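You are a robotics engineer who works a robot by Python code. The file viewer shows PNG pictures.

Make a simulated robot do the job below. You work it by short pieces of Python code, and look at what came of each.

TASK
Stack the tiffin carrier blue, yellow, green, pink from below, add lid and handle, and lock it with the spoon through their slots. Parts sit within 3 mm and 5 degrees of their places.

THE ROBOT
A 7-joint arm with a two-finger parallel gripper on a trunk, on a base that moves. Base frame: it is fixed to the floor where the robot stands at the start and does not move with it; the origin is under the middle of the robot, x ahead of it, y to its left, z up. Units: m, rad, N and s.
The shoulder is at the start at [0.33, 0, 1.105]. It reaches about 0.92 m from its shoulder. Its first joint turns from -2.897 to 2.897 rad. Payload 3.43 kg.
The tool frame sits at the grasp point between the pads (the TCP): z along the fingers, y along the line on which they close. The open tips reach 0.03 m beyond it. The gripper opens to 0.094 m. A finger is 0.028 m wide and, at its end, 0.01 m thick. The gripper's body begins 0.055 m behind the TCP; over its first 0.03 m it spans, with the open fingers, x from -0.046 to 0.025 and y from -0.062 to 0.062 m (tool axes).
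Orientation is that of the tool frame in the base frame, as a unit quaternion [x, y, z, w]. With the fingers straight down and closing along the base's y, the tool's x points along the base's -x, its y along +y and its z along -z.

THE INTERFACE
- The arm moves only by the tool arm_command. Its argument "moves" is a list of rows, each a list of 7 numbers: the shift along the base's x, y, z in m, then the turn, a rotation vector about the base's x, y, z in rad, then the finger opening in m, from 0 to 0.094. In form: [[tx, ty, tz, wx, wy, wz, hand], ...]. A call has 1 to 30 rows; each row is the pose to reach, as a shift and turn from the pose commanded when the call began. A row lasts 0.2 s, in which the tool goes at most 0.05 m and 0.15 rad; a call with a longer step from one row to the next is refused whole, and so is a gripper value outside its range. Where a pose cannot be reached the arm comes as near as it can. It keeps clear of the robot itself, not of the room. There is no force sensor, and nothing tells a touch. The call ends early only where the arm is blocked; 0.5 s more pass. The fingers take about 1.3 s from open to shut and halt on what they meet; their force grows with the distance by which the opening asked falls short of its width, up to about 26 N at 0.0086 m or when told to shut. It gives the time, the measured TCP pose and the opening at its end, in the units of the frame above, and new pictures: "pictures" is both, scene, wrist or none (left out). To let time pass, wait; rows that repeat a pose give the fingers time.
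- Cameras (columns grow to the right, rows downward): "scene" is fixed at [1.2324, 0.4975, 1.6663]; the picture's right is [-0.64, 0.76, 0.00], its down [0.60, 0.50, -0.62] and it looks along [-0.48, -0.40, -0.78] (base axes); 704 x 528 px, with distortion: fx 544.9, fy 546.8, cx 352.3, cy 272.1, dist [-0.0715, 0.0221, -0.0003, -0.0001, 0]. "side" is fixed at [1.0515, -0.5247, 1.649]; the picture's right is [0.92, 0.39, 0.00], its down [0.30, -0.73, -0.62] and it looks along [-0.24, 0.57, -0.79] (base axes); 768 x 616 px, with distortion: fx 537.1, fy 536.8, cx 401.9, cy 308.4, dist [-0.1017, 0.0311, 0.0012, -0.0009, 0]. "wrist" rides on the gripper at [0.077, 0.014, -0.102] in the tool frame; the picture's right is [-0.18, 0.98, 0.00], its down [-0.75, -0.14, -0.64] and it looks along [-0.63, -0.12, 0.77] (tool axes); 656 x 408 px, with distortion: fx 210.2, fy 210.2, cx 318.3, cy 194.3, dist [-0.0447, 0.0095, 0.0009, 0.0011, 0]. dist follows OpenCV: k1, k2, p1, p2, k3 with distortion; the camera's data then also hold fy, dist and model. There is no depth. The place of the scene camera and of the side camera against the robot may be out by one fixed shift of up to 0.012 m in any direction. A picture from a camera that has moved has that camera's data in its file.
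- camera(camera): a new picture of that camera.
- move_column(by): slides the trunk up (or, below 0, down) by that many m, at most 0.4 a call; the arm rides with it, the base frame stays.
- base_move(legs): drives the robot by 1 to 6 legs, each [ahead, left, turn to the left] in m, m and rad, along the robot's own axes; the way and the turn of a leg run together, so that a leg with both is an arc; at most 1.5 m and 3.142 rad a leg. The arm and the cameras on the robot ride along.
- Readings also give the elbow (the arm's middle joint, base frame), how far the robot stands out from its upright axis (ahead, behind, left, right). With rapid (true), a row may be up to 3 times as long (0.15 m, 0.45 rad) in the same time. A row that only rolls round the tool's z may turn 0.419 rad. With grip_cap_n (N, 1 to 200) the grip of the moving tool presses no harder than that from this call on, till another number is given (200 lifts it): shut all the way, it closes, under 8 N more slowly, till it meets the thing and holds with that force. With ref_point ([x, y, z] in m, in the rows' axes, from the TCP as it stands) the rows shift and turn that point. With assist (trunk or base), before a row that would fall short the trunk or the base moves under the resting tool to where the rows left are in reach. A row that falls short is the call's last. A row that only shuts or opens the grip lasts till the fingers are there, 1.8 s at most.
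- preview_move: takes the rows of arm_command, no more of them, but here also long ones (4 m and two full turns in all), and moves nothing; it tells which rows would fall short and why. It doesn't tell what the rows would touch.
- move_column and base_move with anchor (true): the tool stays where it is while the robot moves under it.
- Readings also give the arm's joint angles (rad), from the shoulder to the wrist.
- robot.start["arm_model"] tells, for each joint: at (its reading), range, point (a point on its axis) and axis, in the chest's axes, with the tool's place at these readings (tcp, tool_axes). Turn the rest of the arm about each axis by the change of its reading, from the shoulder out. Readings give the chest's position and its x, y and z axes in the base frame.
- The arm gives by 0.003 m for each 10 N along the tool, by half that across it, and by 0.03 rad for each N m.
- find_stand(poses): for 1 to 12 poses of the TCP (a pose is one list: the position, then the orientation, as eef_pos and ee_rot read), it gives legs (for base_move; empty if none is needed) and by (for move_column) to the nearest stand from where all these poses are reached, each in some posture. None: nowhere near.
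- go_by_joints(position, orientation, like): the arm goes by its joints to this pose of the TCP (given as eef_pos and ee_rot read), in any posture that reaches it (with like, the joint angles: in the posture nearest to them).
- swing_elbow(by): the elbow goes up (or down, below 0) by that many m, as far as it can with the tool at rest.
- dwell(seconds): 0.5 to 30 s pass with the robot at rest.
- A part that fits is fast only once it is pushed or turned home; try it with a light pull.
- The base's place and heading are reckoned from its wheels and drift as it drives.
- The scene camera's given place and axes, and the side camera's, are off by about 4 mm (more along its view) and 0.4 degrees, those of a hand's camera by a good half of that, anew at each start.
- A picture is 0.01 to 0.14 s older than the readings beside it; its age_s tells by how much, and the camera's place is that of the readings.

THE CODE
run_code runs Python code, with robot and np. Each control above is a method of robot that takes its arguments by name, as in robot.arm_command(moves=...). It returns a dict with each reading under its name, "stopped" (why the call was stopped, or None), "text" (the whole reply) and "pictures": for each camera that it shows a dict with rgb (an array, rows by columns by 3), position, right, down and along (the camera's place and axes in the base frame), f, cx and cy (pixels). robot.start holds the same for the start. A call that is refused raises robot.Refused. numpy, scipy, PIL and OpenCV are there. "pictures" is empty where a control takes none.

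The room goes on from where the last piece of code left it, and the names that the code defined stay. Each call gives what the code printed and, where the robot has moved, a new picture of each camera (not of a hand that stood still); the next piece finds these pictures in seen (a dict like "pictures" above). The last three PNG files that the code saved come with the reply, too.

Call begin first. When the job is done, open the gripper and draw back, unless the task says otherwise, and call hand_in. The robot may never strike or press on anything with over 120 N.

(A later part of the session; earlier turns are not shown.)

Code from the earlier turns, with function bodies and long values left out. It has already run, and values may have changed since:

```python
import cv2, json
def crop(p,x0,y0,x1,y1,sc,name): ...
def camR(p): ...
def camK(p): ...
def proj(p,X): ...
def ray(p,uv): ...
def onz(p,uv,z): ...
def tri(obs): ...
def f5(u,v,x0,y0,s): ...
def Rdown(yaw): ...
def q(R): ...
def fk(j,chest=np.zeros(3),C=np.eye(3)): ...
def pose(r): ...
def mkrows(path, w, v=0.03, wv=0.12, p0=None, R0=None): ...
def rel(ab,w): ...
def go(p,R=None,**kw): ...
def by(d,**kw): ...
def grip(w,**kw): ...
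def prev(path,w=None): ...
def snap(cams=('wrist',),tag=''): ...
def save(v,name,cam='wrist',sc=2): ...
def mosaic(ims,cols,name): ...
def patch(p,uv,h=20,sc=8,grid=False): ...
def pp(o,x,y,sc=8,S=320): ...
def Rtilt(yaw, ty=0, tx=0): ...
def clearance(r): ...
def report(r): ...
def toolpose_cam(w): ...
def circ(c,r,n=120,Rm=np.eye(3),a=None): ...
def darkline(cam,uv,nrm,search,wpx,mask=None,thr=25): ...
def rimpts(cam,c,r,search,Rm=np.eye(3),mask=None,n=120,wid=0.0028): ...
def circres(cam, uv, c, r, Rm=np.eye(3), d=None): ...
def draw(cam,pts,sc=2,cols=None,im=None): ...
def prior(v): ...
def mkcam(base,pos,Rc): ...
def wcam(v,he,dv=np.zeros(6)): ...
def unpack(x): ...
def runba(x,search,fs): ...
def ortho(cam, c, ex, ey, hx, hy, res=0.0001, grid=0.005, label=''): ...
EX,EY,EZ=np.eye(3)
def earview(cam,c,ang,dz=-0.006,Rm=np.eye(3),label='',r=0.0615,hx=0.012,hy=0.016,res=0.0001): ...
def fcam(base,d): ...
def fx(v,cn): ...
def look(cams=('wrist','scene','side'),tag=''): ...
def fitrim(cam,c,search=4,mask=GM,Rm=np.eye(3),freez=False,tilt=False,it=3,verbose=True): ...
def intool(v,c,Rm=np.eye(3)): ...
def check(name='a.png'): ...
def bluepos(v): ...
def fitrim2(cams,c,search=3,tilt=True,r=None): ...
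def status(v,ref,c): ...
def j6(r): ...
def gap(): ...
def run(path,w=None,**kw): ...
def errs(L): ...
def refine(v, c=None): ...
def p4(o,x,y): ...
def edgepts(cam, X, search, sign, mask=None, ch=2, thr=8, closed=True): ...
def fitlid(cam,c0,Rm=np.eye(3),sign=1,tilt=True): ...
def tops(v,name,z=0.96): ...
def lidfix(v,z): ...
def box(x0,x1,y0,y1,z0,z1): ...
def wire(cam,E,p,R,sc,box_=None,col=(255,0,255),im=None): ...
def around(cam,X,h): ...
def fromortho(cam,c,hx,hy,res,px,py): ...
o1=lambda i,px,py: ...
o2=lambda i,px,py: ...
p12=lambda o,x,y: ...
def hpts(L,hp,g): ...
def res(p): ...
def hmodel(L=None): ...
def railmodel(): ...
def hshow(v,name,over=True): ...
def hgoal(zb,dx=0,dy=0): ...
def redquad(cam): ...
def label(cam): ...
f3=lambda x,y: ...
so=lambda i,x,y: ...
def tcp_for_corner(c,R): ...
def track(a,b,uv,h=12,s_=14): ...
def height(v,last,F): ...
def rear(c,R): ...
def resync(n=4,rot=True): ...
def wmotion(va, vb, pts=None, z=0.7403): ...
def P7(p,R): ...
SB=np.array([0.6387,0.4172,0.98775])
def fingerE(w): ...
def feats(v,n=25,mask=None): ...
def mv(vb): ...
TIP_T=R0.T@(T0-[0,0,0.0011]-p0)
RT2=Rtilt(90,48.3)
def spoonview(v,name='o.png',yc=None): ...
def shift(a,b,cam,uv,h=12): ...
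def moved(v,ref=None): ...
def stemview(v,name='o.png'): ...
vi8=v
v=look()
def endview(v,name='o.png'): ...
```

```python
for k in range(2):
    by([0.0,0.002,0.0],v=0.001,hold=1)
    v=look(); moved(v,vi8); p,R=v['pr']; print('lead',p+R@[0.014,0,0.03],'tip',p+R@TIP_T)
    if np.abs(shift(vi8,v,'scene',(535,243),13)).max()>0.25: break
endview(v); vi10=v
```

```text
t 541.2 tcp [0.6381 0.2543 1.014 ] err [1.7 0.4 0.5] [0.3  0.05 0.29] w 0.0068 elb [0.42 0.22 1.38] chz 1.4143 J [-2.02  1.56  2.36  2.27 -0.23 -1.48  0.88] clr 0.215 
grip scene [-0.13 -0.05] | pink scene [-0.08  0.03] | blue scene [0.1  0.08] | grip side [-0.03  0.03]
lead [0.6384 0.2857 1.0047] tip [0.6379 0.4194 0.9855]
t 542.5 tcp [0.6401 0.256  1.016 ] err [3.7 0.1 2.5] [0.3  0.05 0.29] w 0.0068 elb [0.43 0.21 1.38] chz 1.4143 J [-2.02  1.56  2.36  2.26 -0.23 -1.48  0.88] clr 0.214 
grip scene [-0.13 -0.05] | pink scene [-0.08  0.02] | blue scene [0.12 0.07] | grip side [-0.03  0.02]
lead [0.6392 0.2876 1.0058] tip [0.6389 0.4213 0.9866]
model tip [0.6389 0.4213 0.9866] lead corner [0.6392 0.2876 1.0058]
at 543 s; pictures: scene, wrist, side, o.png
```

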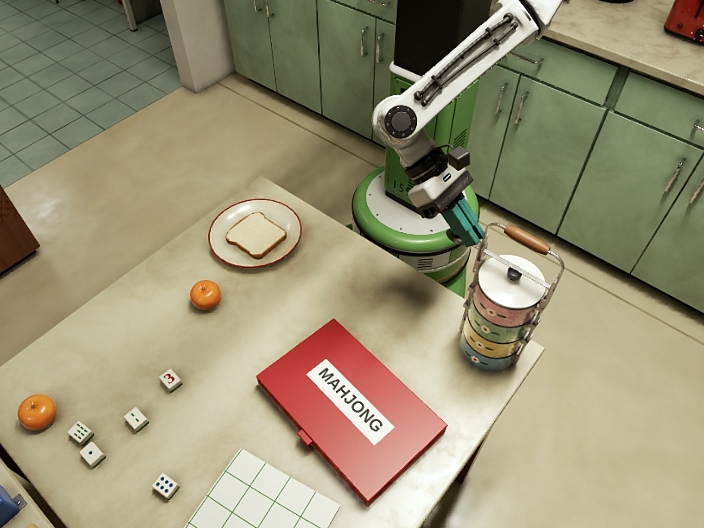

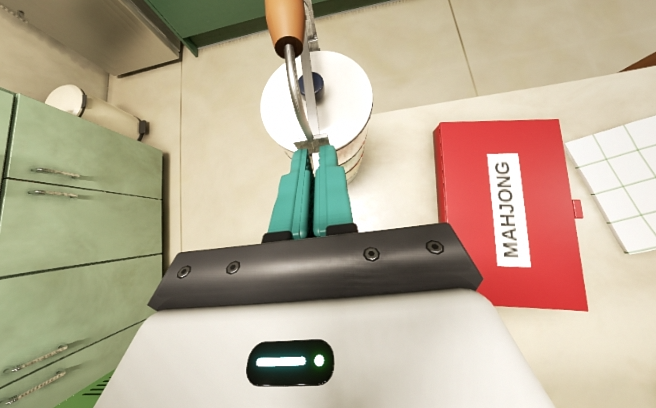

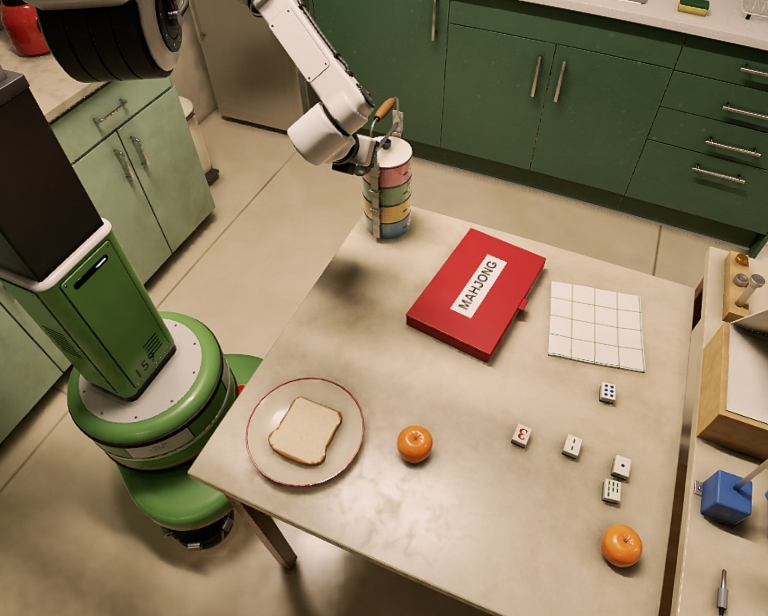

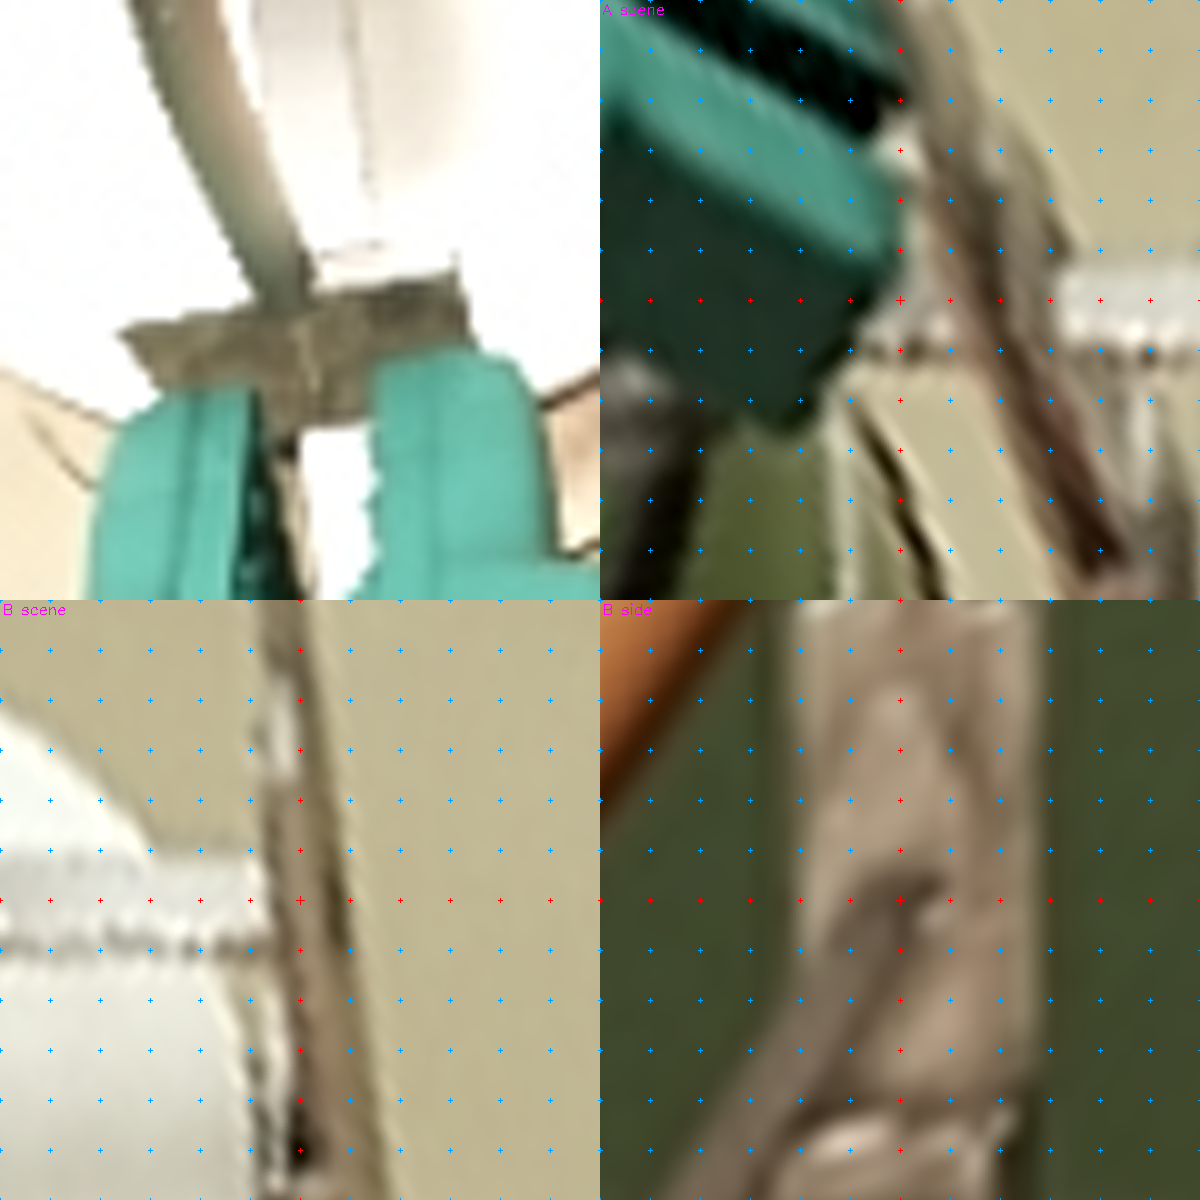

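```python
by([0.0,0.001,0.0],v=0.001,hold=1)
v=look(); moved(v,vi8); p,R=v['pr']; print('lead',p+R@[0.014,0,0.03],'tip',p+R@TIP_T)
r=grip(0.012,hold=2)
r=grip(0.042,hold=2)
v=look(); moved(v,vi8)
by([0,-0.008,0.012],v=0.004)
by([0,-0.045,0.02],v=0.01,hold=1)
v=look(); moved(v,vi8); vr=v
ims=[ortho(v['c'],[0.6387,0.335,0.9878],EY,-EX,0.125,0.025,res=0.0002,grid=0.01,label='wrist'),ortho(v['scenec'],[0.6387,0.335,0.9878],EY,-EX,0.125,0.025,res=0.0002,grid=0.01,label='scene'),ortho(v['sidec'],[0.6387,0.335,0.9878],EY,-EX,0.125,0.025,res=0.0002,grid=0.01,label='side')]
mosaic(ims,1,'o.png')
```

```text
t 543.2 tcp [0.6383 0.258  1.0143] err [1.9 1.1 0.8] [0.3  0.05 0.29] w 0.0068 elb [0.43 0.22 1.39] chz 1.4143 J [-2.02  1.56  2.36  2.26 -0.23 -1.48  0.88] clr 0.214 
grip scene [-0.12 -0.05] | pink scene [-0.04  0.03] | blue scene [0.11 0.08] | grip side [-0.02  0.03]
lead [0.6383 0.2889 1.0053] tip [0.6379 0.4226 0.986 ]
t 544.6 tcp [0.6374 0.257  1.0146] err [1.  0.1 1.1] [0.3  0.05 0.29] w 0.0119 elb [0.43 0.22 1.38] chz 1.4143 J [-2.02  1.56  2.36  2.26 -0.23 -1.47  0.88] clr 0.213 
t 546.0 tcp [0.638  0.2579 1.0155] err [1.6 1.  2. ] [0.3  0.05 0.29] w 0.0423 elb [0.43 0.22 1.38] chz 1.4143 J [-2.02  1.56  2.36  2.26 -0.23 -1.47  0.88] clr 0.213 
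grip scene [-0.04  0.02] | pink scene [-0.04  0.02] | blue scene [0.12 0.07] | grip side [ 0.08 -0.05]
t 547.4 tcp [0.6393 0.25   1.027 ] err [2.9 1.1 1.5] [0.3  0.05 0.29] w 0.0423 elb [0.42 0.22 1.39] chz 1.4142 J [-2.02  1.58  2.35  2.3  -0.25 -1.5   0.88] clr 0.225 
t 549.5 tcp [0.6386 0.2033 1.0465] err [ 2.2 -0.6  1. ] [0.3  0.05 0.29] w 0.0423 elb [0.42 0.21 1.38] chz 1.4164 J [-2.02  1.55  2.34  2.44 -0.24 -1.66  0.86] clr 0.265 
grip scene [-0.05  0.02] | pink scene [-0.06  0.01] | blue scene [0.11 0.09] | grip side [ 0.08 -0.05]
at 549 s; pictures: scene, wrist, side, o.png
```

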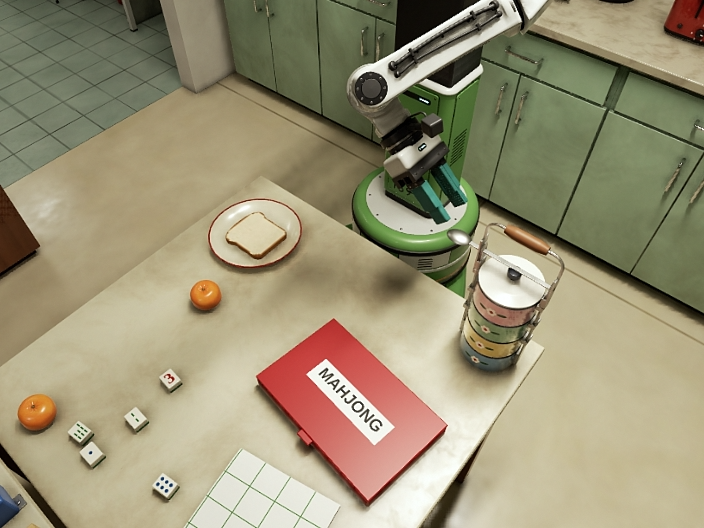

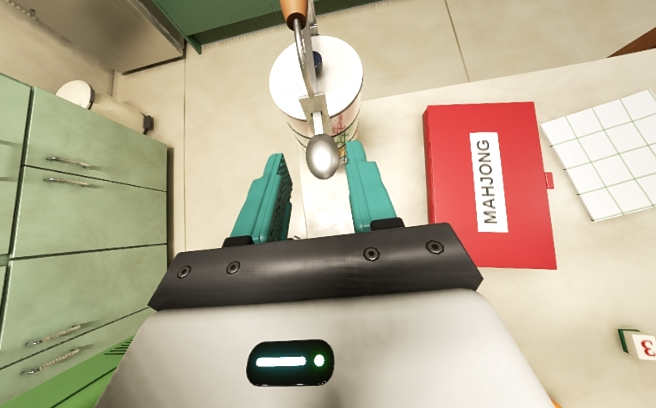

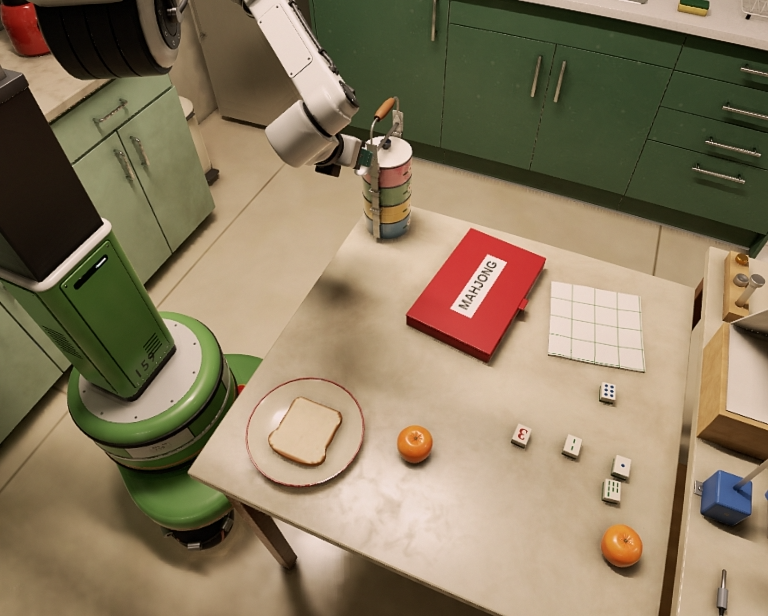

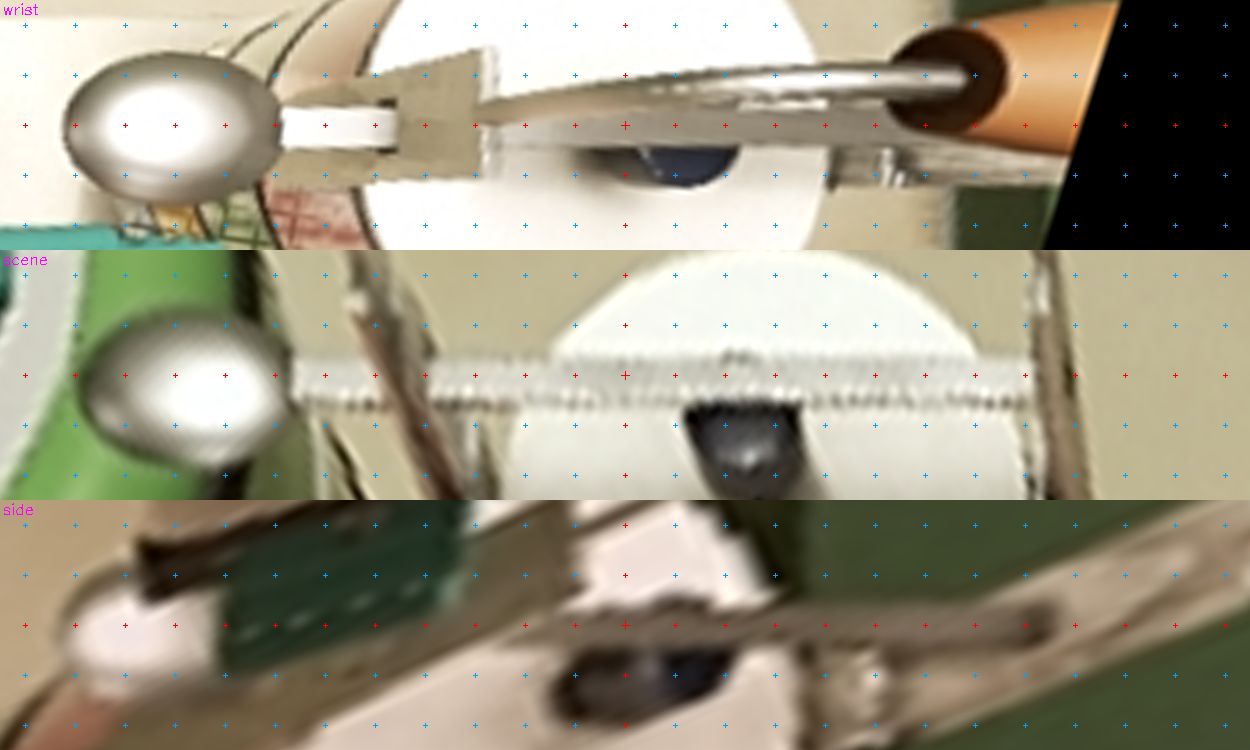

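```python
resync(6)
RP=Rtilt(90,15)
XS=0.6388
go(tcp_for_corner([XS,0.205,1.035],RT2),RT2,v=0.01,w=0.0)
go(tcp_for_corner([XS,0.200,1.02],RP),RP,v=0.01,wv=0.08,hold=1)
v=look(); moved(v,vr)
go(tcp_for_corner([XS,0.208,0.979],RP),RP,v=0.008,hold=2)
v=look(); moved(v,vr)
def pushview(v,name='o.png'):
    p,R=v['pr']; print('lead corner',np.round(p+R@[0.014,0,0.03],4))
    ims=[ortho(v[c],[0.6387,0.335,0.9878],EY,-EX,0.135,0.025,res=0.00015,grid=0.005,label=c) for c in ('c','scenec','sidec')]
    mosaic(ims,1,name)
pushview(v)
```

```text
resync [2.9 0.3 1.5] [0.3  0.05 0.29]
t 550.9 tcp [0.6379 0.1728 1.0449] err [-0.9 -0.5  0.4] [-0.14 -0.32  0.12] w 0.0001 elb [0.43 0.22 1.36] chz 1.4164 J [-2.    1.49  2.37  2.5  -0.2  -1.76  0.83] clr 0.276 
t 553.2 tcp [0.6386 0.1772 1.0455] err [-0.2 -1.5  0.1] [ 0.27 -0.34  0.12] w 0.0001 elb [0.4  0.2  1.46] chz 1.4165 J [-2.11  1.75  2.24  2.28 -0.94 -1.03  1.18] clr 0.255 
grip scene [-0.15 -0.05] | pink scene [-0.04  0.02] | blue scene [0.11 0.07] | grip side [-0.04  0.04]
t 555.4 tcp [0.6391 0.1868 1.004 ] err [ 0.3  0.1 -0.4] [ 0.45 -0.17  0.06] w 0.0001 elb [0.4  0.21 1.42] chz 1.4165 J [-2.09  1.66  2.3   2.19 -0.86 -1.01  1.19] clr 0.220 
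grip scene [-0.2  -0.08] | pink scene [-0.07  0.02] | blue scene [0.12 0.08] | grip side [-0.03  0.05]
lead corner [0.6397 0.2077 0.9791]
at 555 s; pictures: scene, wrist, side, o.png
```

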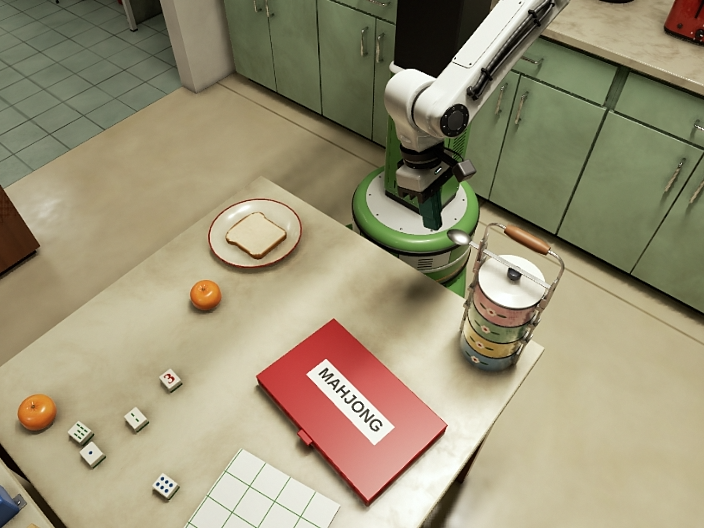

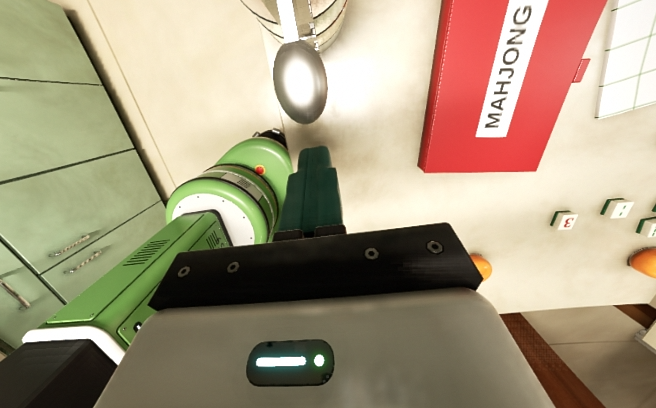

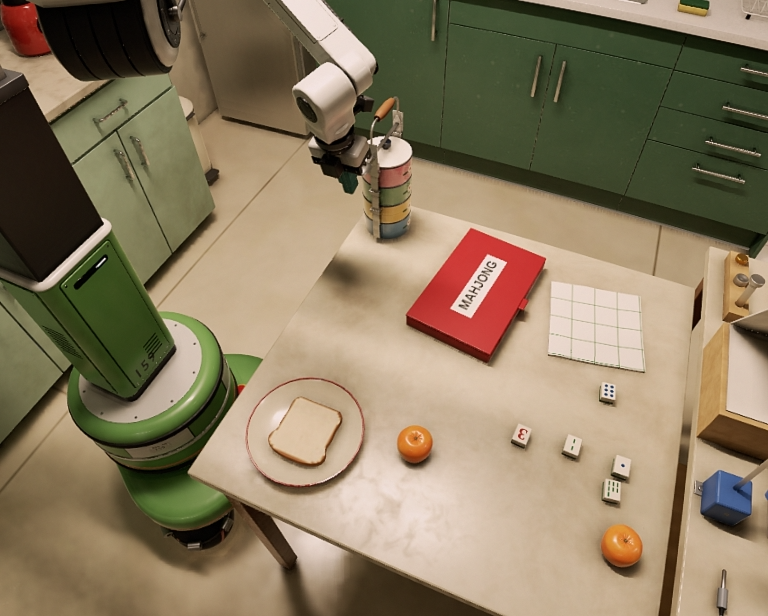

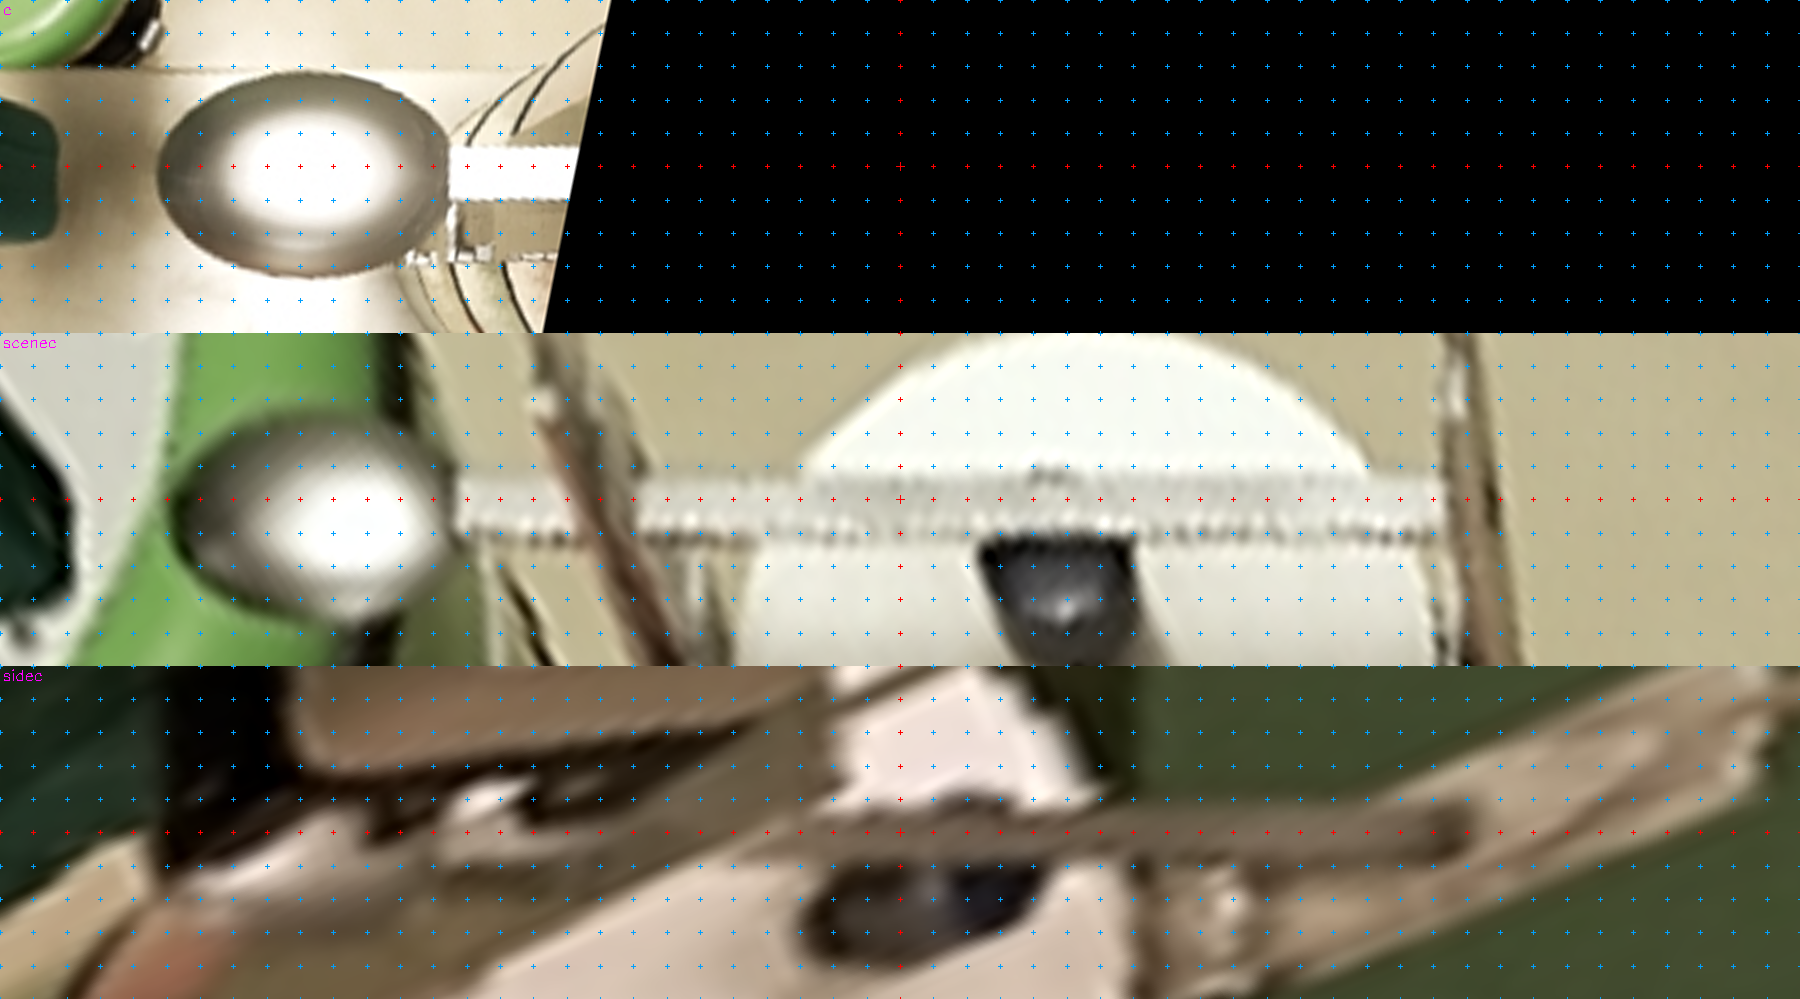

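```python
vp0=v
def ok(v,ref): return np.abs(shift(ref,v,'scene',(535,243),13)-[-0.1,-0.04]).max()<0.3
go(tcp_for_corner([XS,0.2235,0.979],RP),v=0.005,hold=1)
for y in (0.2285,0.2315):
    go(tcp_for_corner([XS,y,0.979],RP),v=0.0015,hold=1)
    v=look(); moved(v,vp0)
    if not ok(v,vp0): break
pushview(v)
```

```text
t 557.1 tcp [0.6378 0.2014 1.0047] err [-1.  -0.8  0.3] [ 0.45 -0.17  0.06] w 0.0001 elb [0.41 0.21 1.43] chz 1.4165 J [-2.08  1.68  2.3   2.15 -0.89 -0.97  1.23] clr 0.210 
t 558.6 tcp [0.6385 0.2066 1.0045] err [-0.3 -0.6  0.1] [ 0.45 -0.17  0.06] w 0.0001 elb [0.41 0.21 1.43] chz 1.4165 J [-2.08  1.68  2.3   2.14 -0.9  -0.96  1.24] clr 0.207 
grip scene [-0.14 -0.06] | pink scene [-0.09  0.03] | blue scene [0.12 0.08] | grip side [-0.02  0.04]
t 559.9 tcp [0.6381 0.2098 1.0035] err [-0.7 -0.4 -0.9] [ 0.45 -0.17  0.06] w 0.0001 elb [0.41 0.21 1.43] chz 1.4165 J [-2.08  1.68  2.3   2.12 -0.91 -0.95  1.25] clr 0.204 
grip scene [-0.15 -0.06] | pink scene [-0.06  0.02] | blue scene [0.13 0.07] | grip side [-0.03  0.05]
lead corner [0.6391 0.2312 0.9785]
at 560 s; pictures: scene, wrist, side, o.png
```

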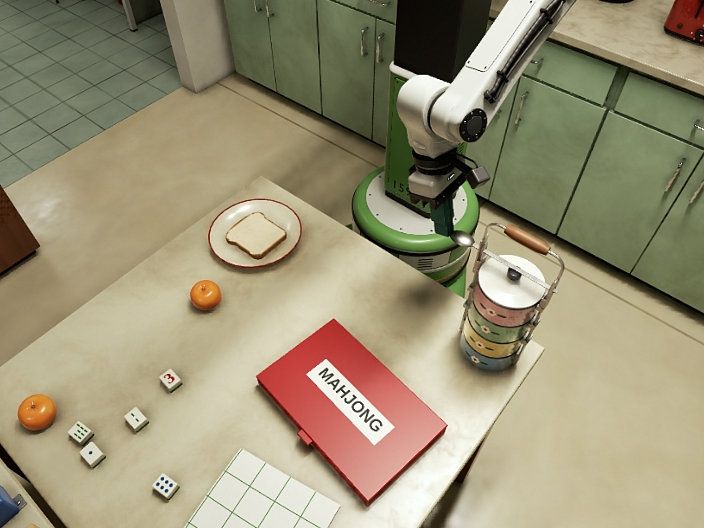

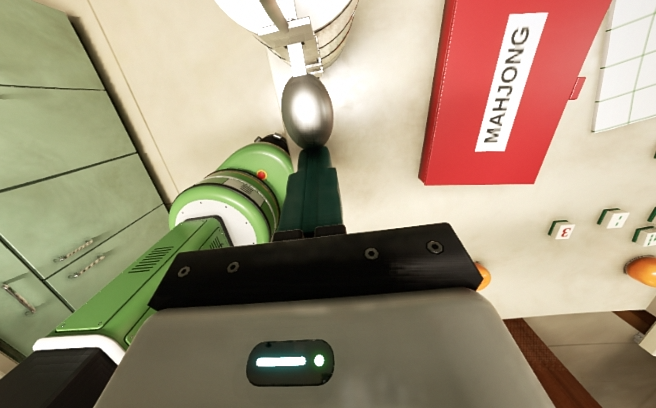

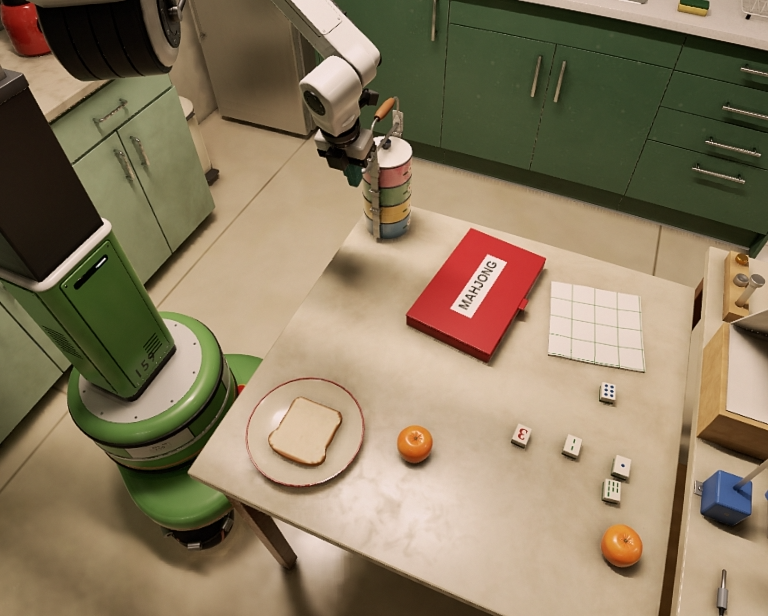

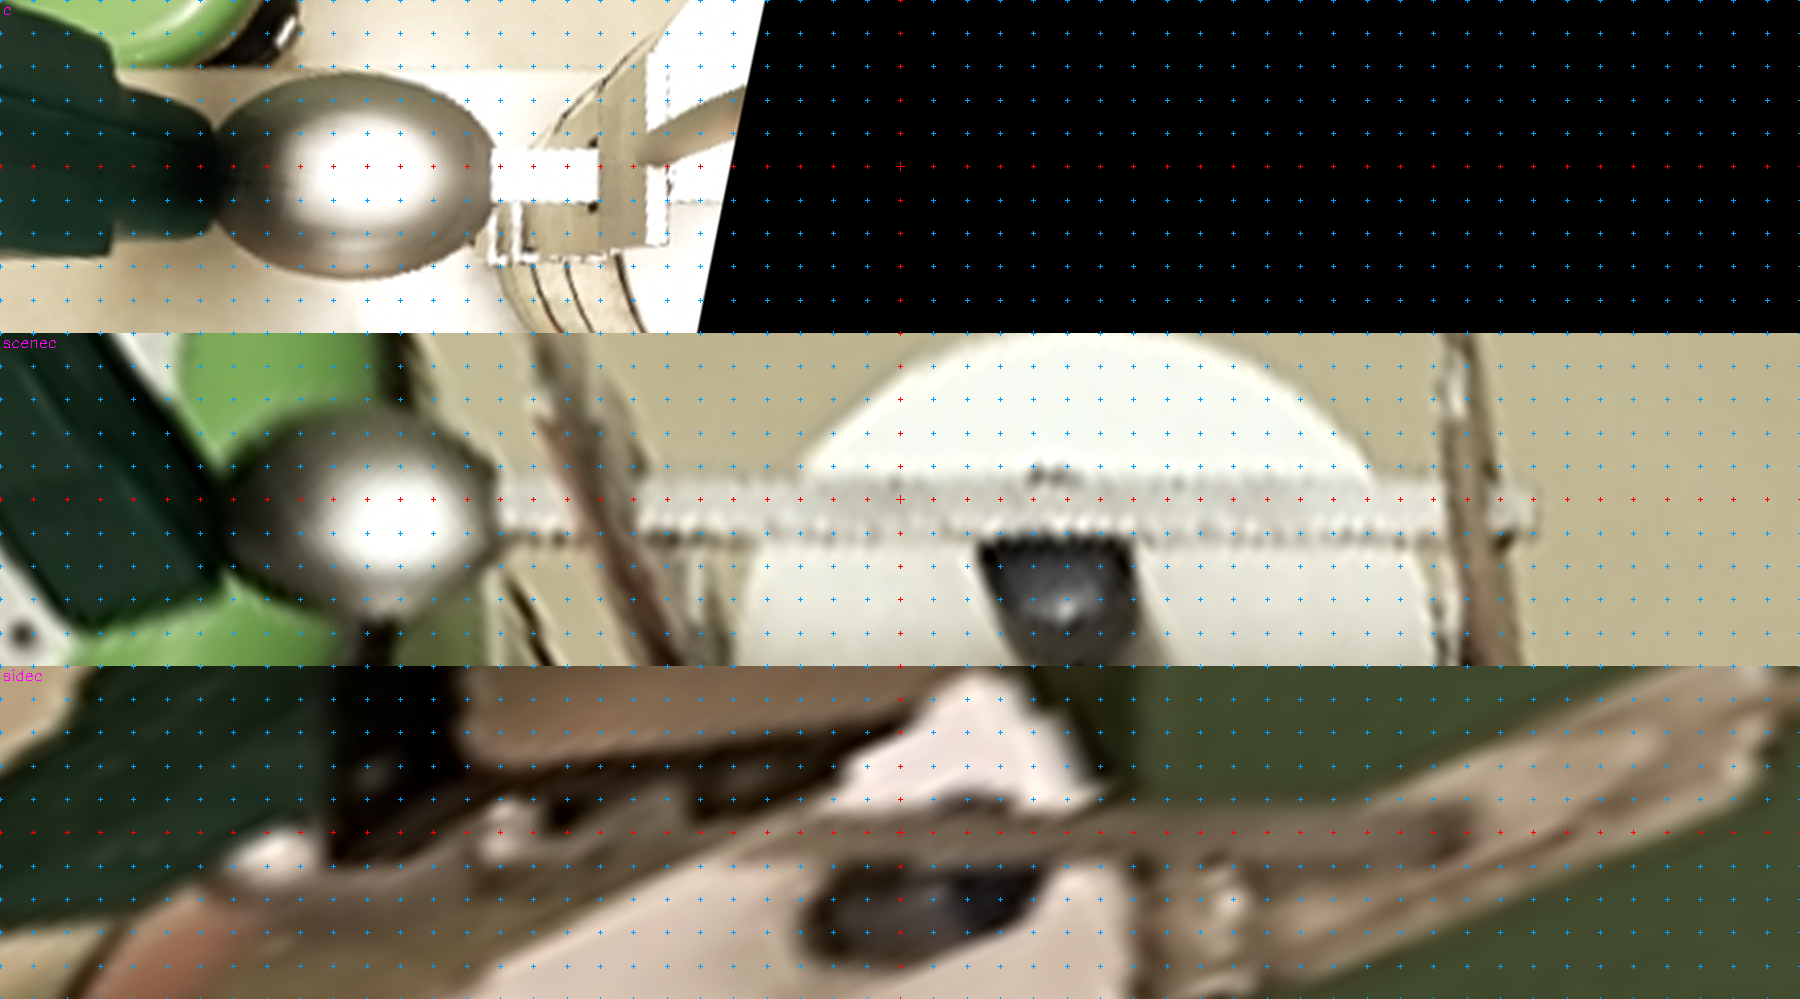

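```python
for y in (0.2375,0.2435):
    go(tcp_for_corner([XS,y,0.979],RP),v=0.002,hold=1)
    v=look(); moved(v,vp0)
    if not ok(v,vp0): break
def gapview(v,name='o.png'):
    p,R=v['pr']; print('lead corner',np.round(p+R@[0.014,0,0.03],4))
    ims=[ortho(v['c'],[0.6387,0.2794,0.9878],EY,-EX,0.025,0.018,res=0.00005,grid=0.002,label='wrist'),
         ortho(v['scenec'],[0.6387,0.35,0.9878],EY,-EX,0.12,0.04,res=0.00024,grid=0.01,label='scene')]
    mosaic(ims,1,name)
gapview(v)
```

```text
t 561.4 tcp [0.6394 0.2153 1.0036] err [ 0.6 -0.9 -0.8] [ 0.45 -0.33  0.04] w 0.0001 elb [0.41 0.21 1.44] chz 1.4165 J [-2.08  1.69  2.3   2.1  -0.92 -0.94  1.27] clr 0.199 
grip scene [-0.12 -0.05] | pink scene [-0.07  0.01] | blue scene [0.11 0.08] | grip side [-0.05  0.03]
t 562.9 tcp [0.6381 0.2198 1.005 ] err [-0.7 -2.4  0.6] [ 0.37 -0.25  0.05] w 0.0001 elb [0.41 0.21 1.44] chz 1.4165 J [-2.08  1.69  2.3   2.09 -0.94 -0.92  1.29] clr 0.197 
grip scene [-0.11 -0.04] | pink scene [-0.1   0.01] | blue scene [0.11 0.07] | grip side [-0.03  0.04]
lead corner [0.6389 0.2424 0.9797]
at 563 s; pictures: scene, wrist, side, o.png
```

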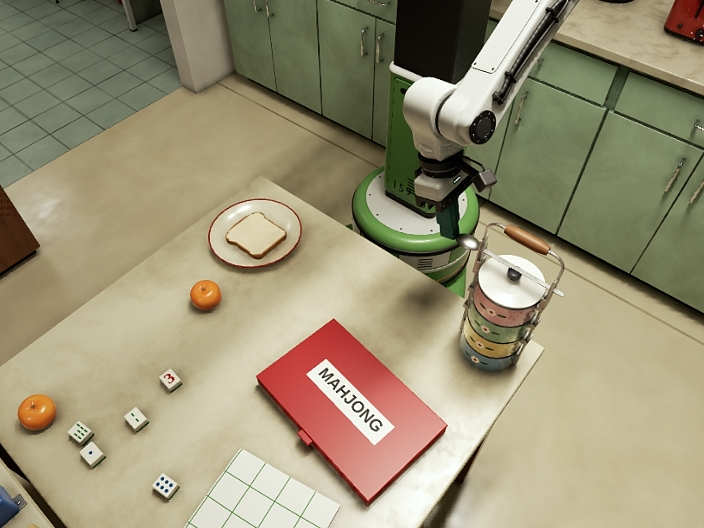

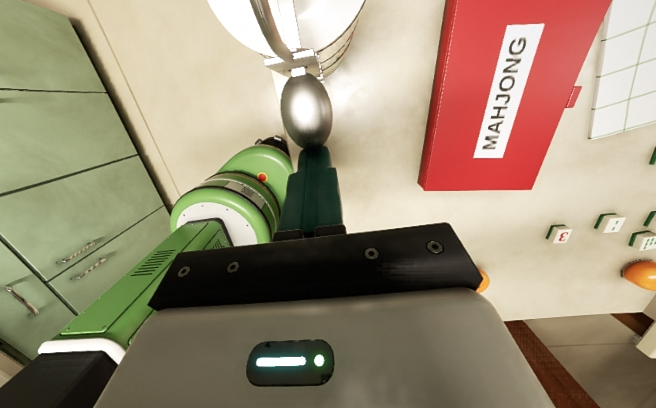

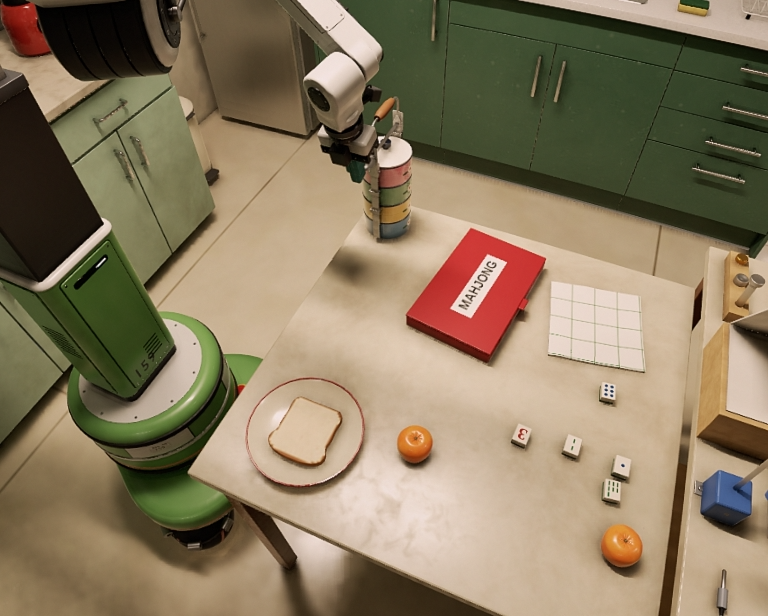

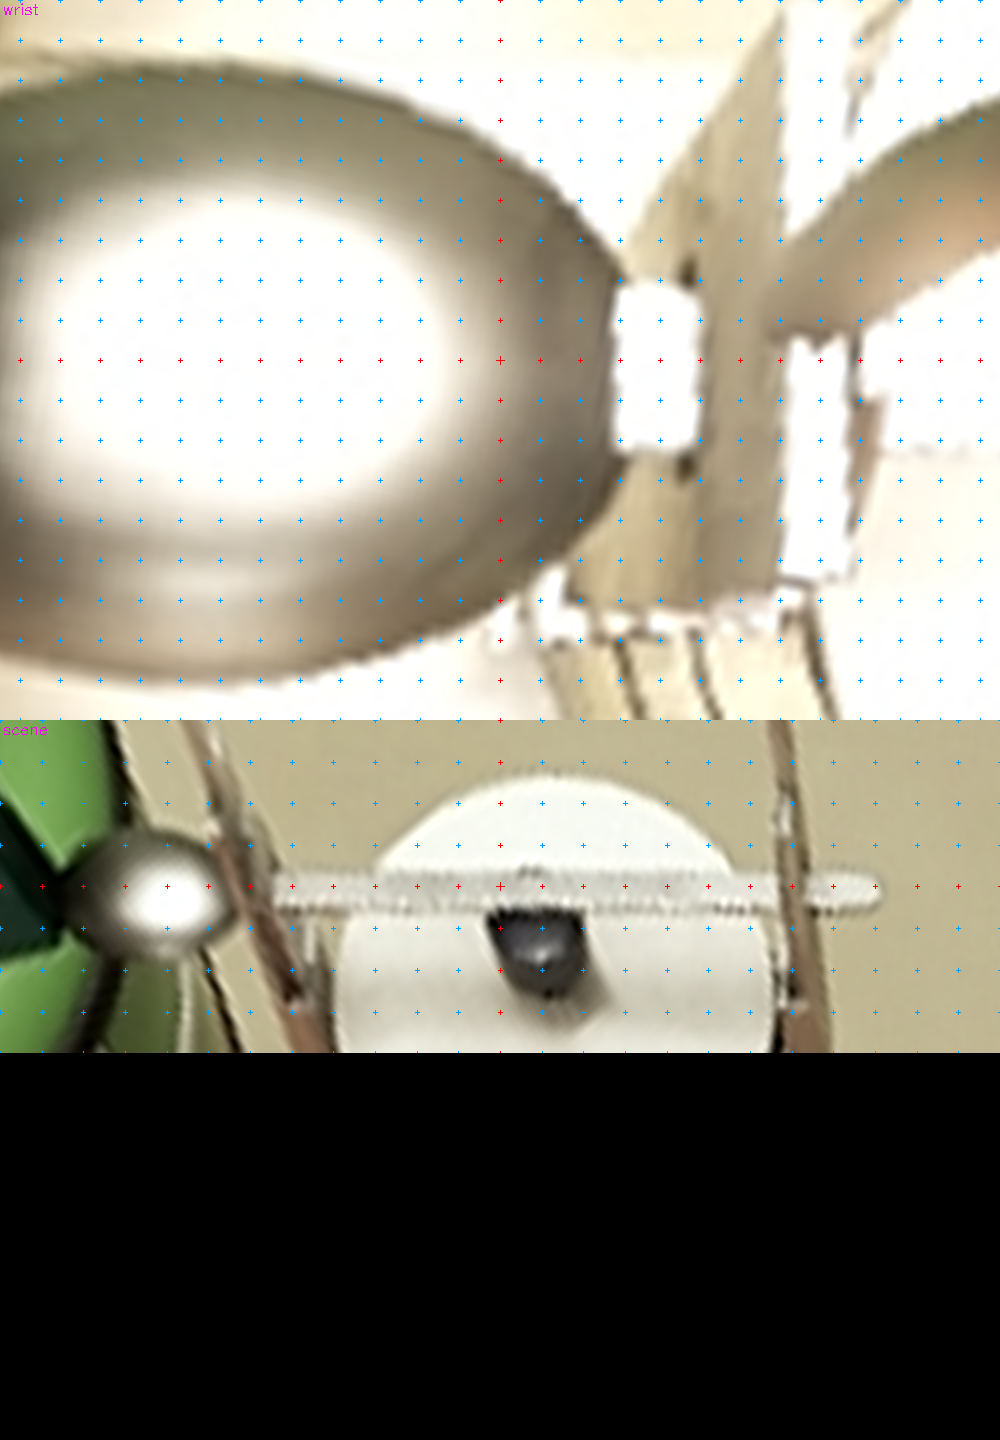

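```python
go(tcp_for_corner([XS,0.2452,0.979],RP),v=0.001,hold=1)
v=look(); moved(v,vp0); gapview(v)
```

```text
t 564.0 tcp [0.6378 0.2228 1.0048] err [-1.  -1.1  0.4] [ 0.45 -0.17  0.06] w 0.0001 elb [0.41 0.21 1.44] chz 1.4165 J [-2.08  1.7   2.3   2.09 -0.94 -0.92  1.29] clr 0.196 
grip scene [-0.13 -0.06] | pink scene [-0.08  0.01] | blue scene [0.1  0.07] | grip side [-0.04  0.06]
lead corner [0.6386 0.2443 0.9795]
at 564 s; pictures: scene, wrist, side, o.png
```

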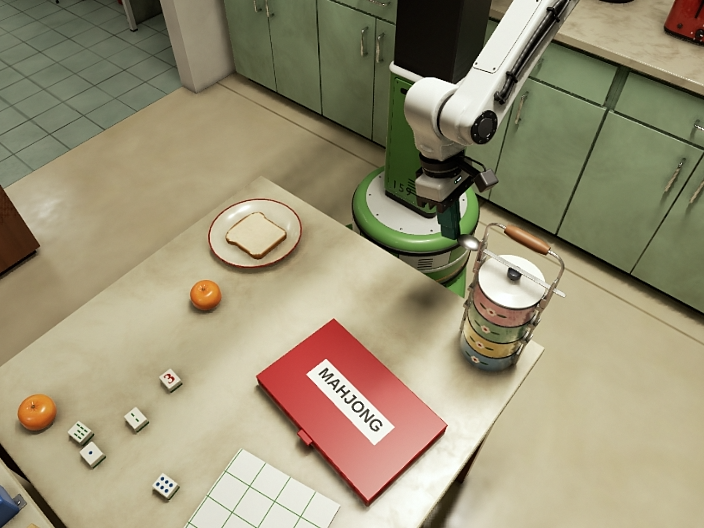

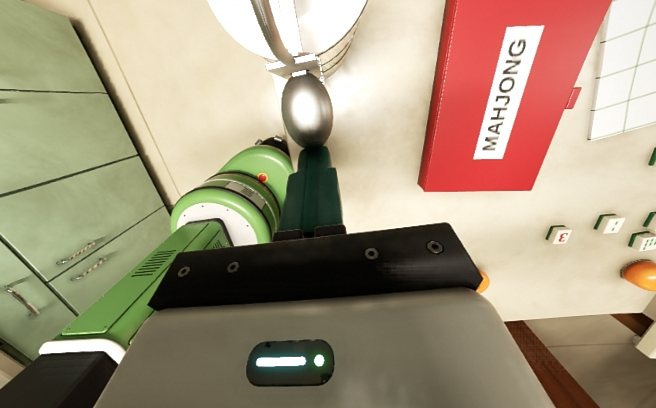

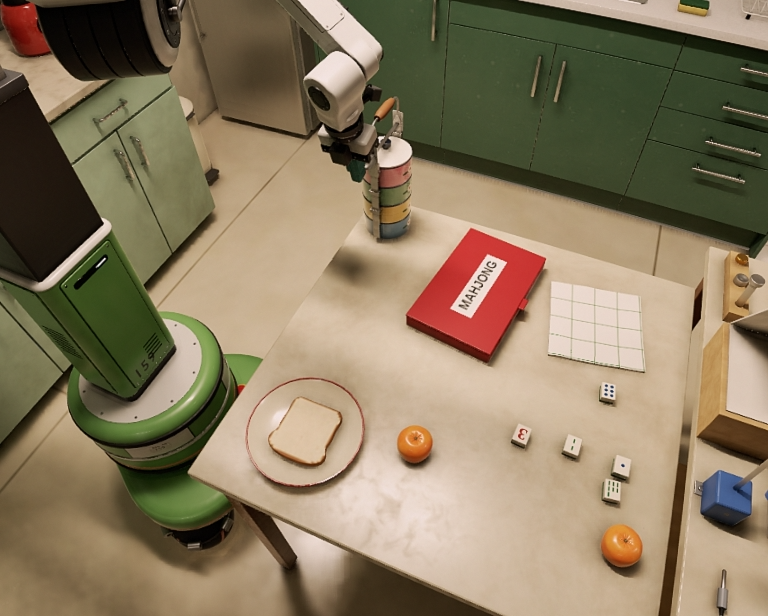

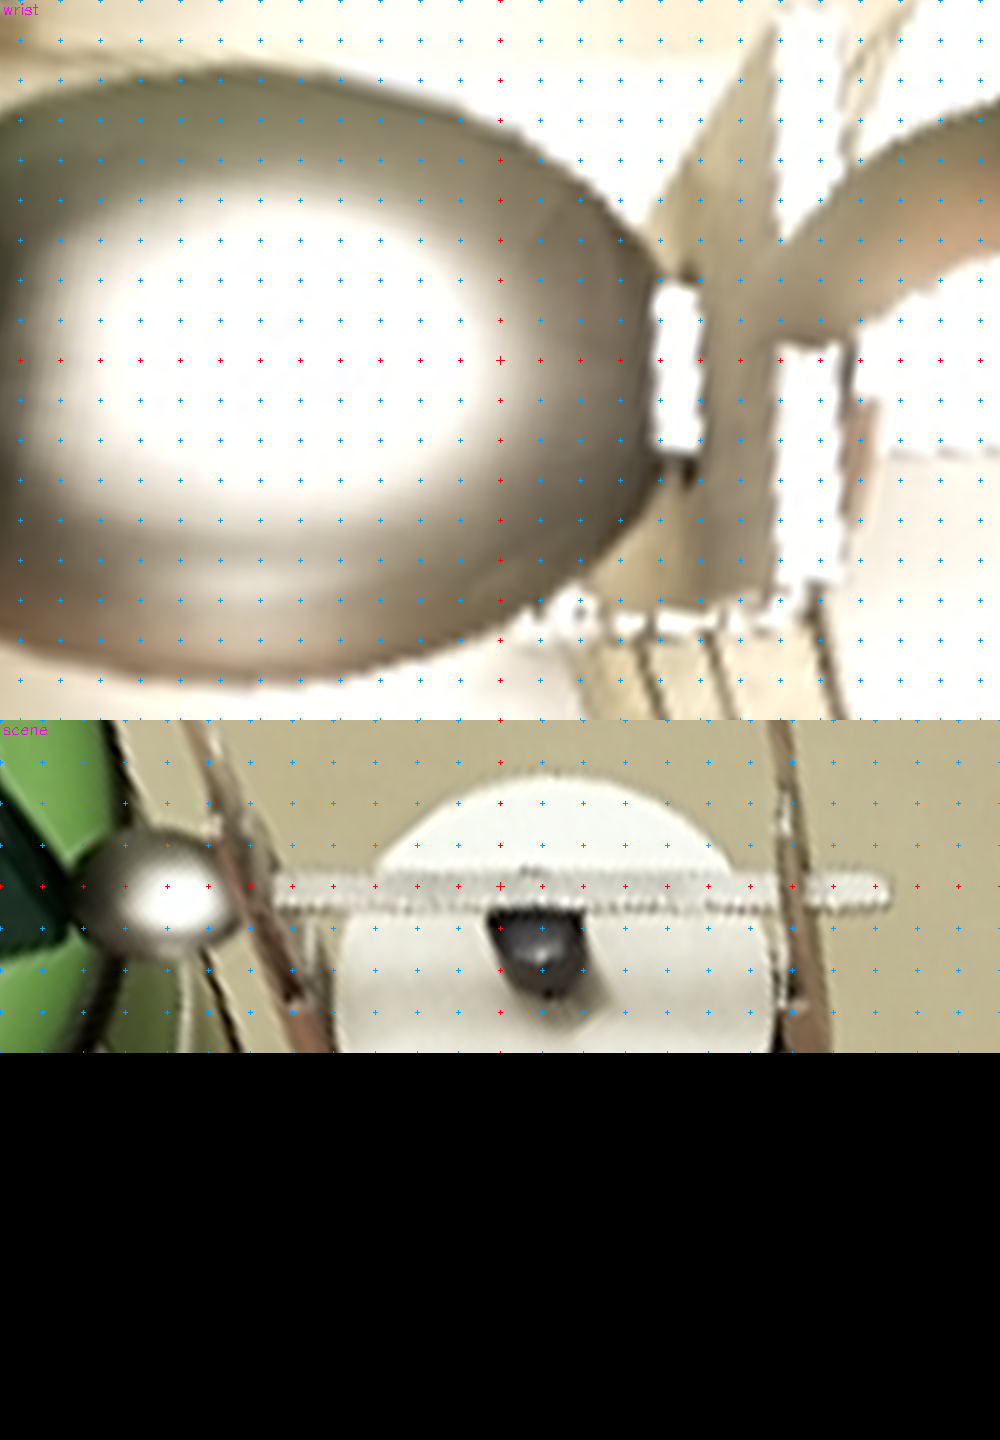

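```python
go(tcp_for_corner([XS,0.2462,0.979],RP),v=0.001,hold=1)
v=look(); moved(v,vp0); gapview(v)
```

```text
t 564.7 tcp [0.6386 0.2247 1.0042] err [-0.2 -0.2 -0.2] [ 0.45 -0.17  0.06] w 0.0001 elb [0.41 0.21 1.44] chz 1.4165 J [-2.08  1.7   2.31  2.08 -0.95 -0.92  1.3 ] clr 0.194 
grip scene [-0.11 -0.05] | pink scene [-0.08  0.01] | blue scene [0.09 0.07] | grip side [-0.03  0.03]
lead corner [0.6396 0.2461 0.9794]
at 565 s; pictures: scene, wrist, side, o.png
```

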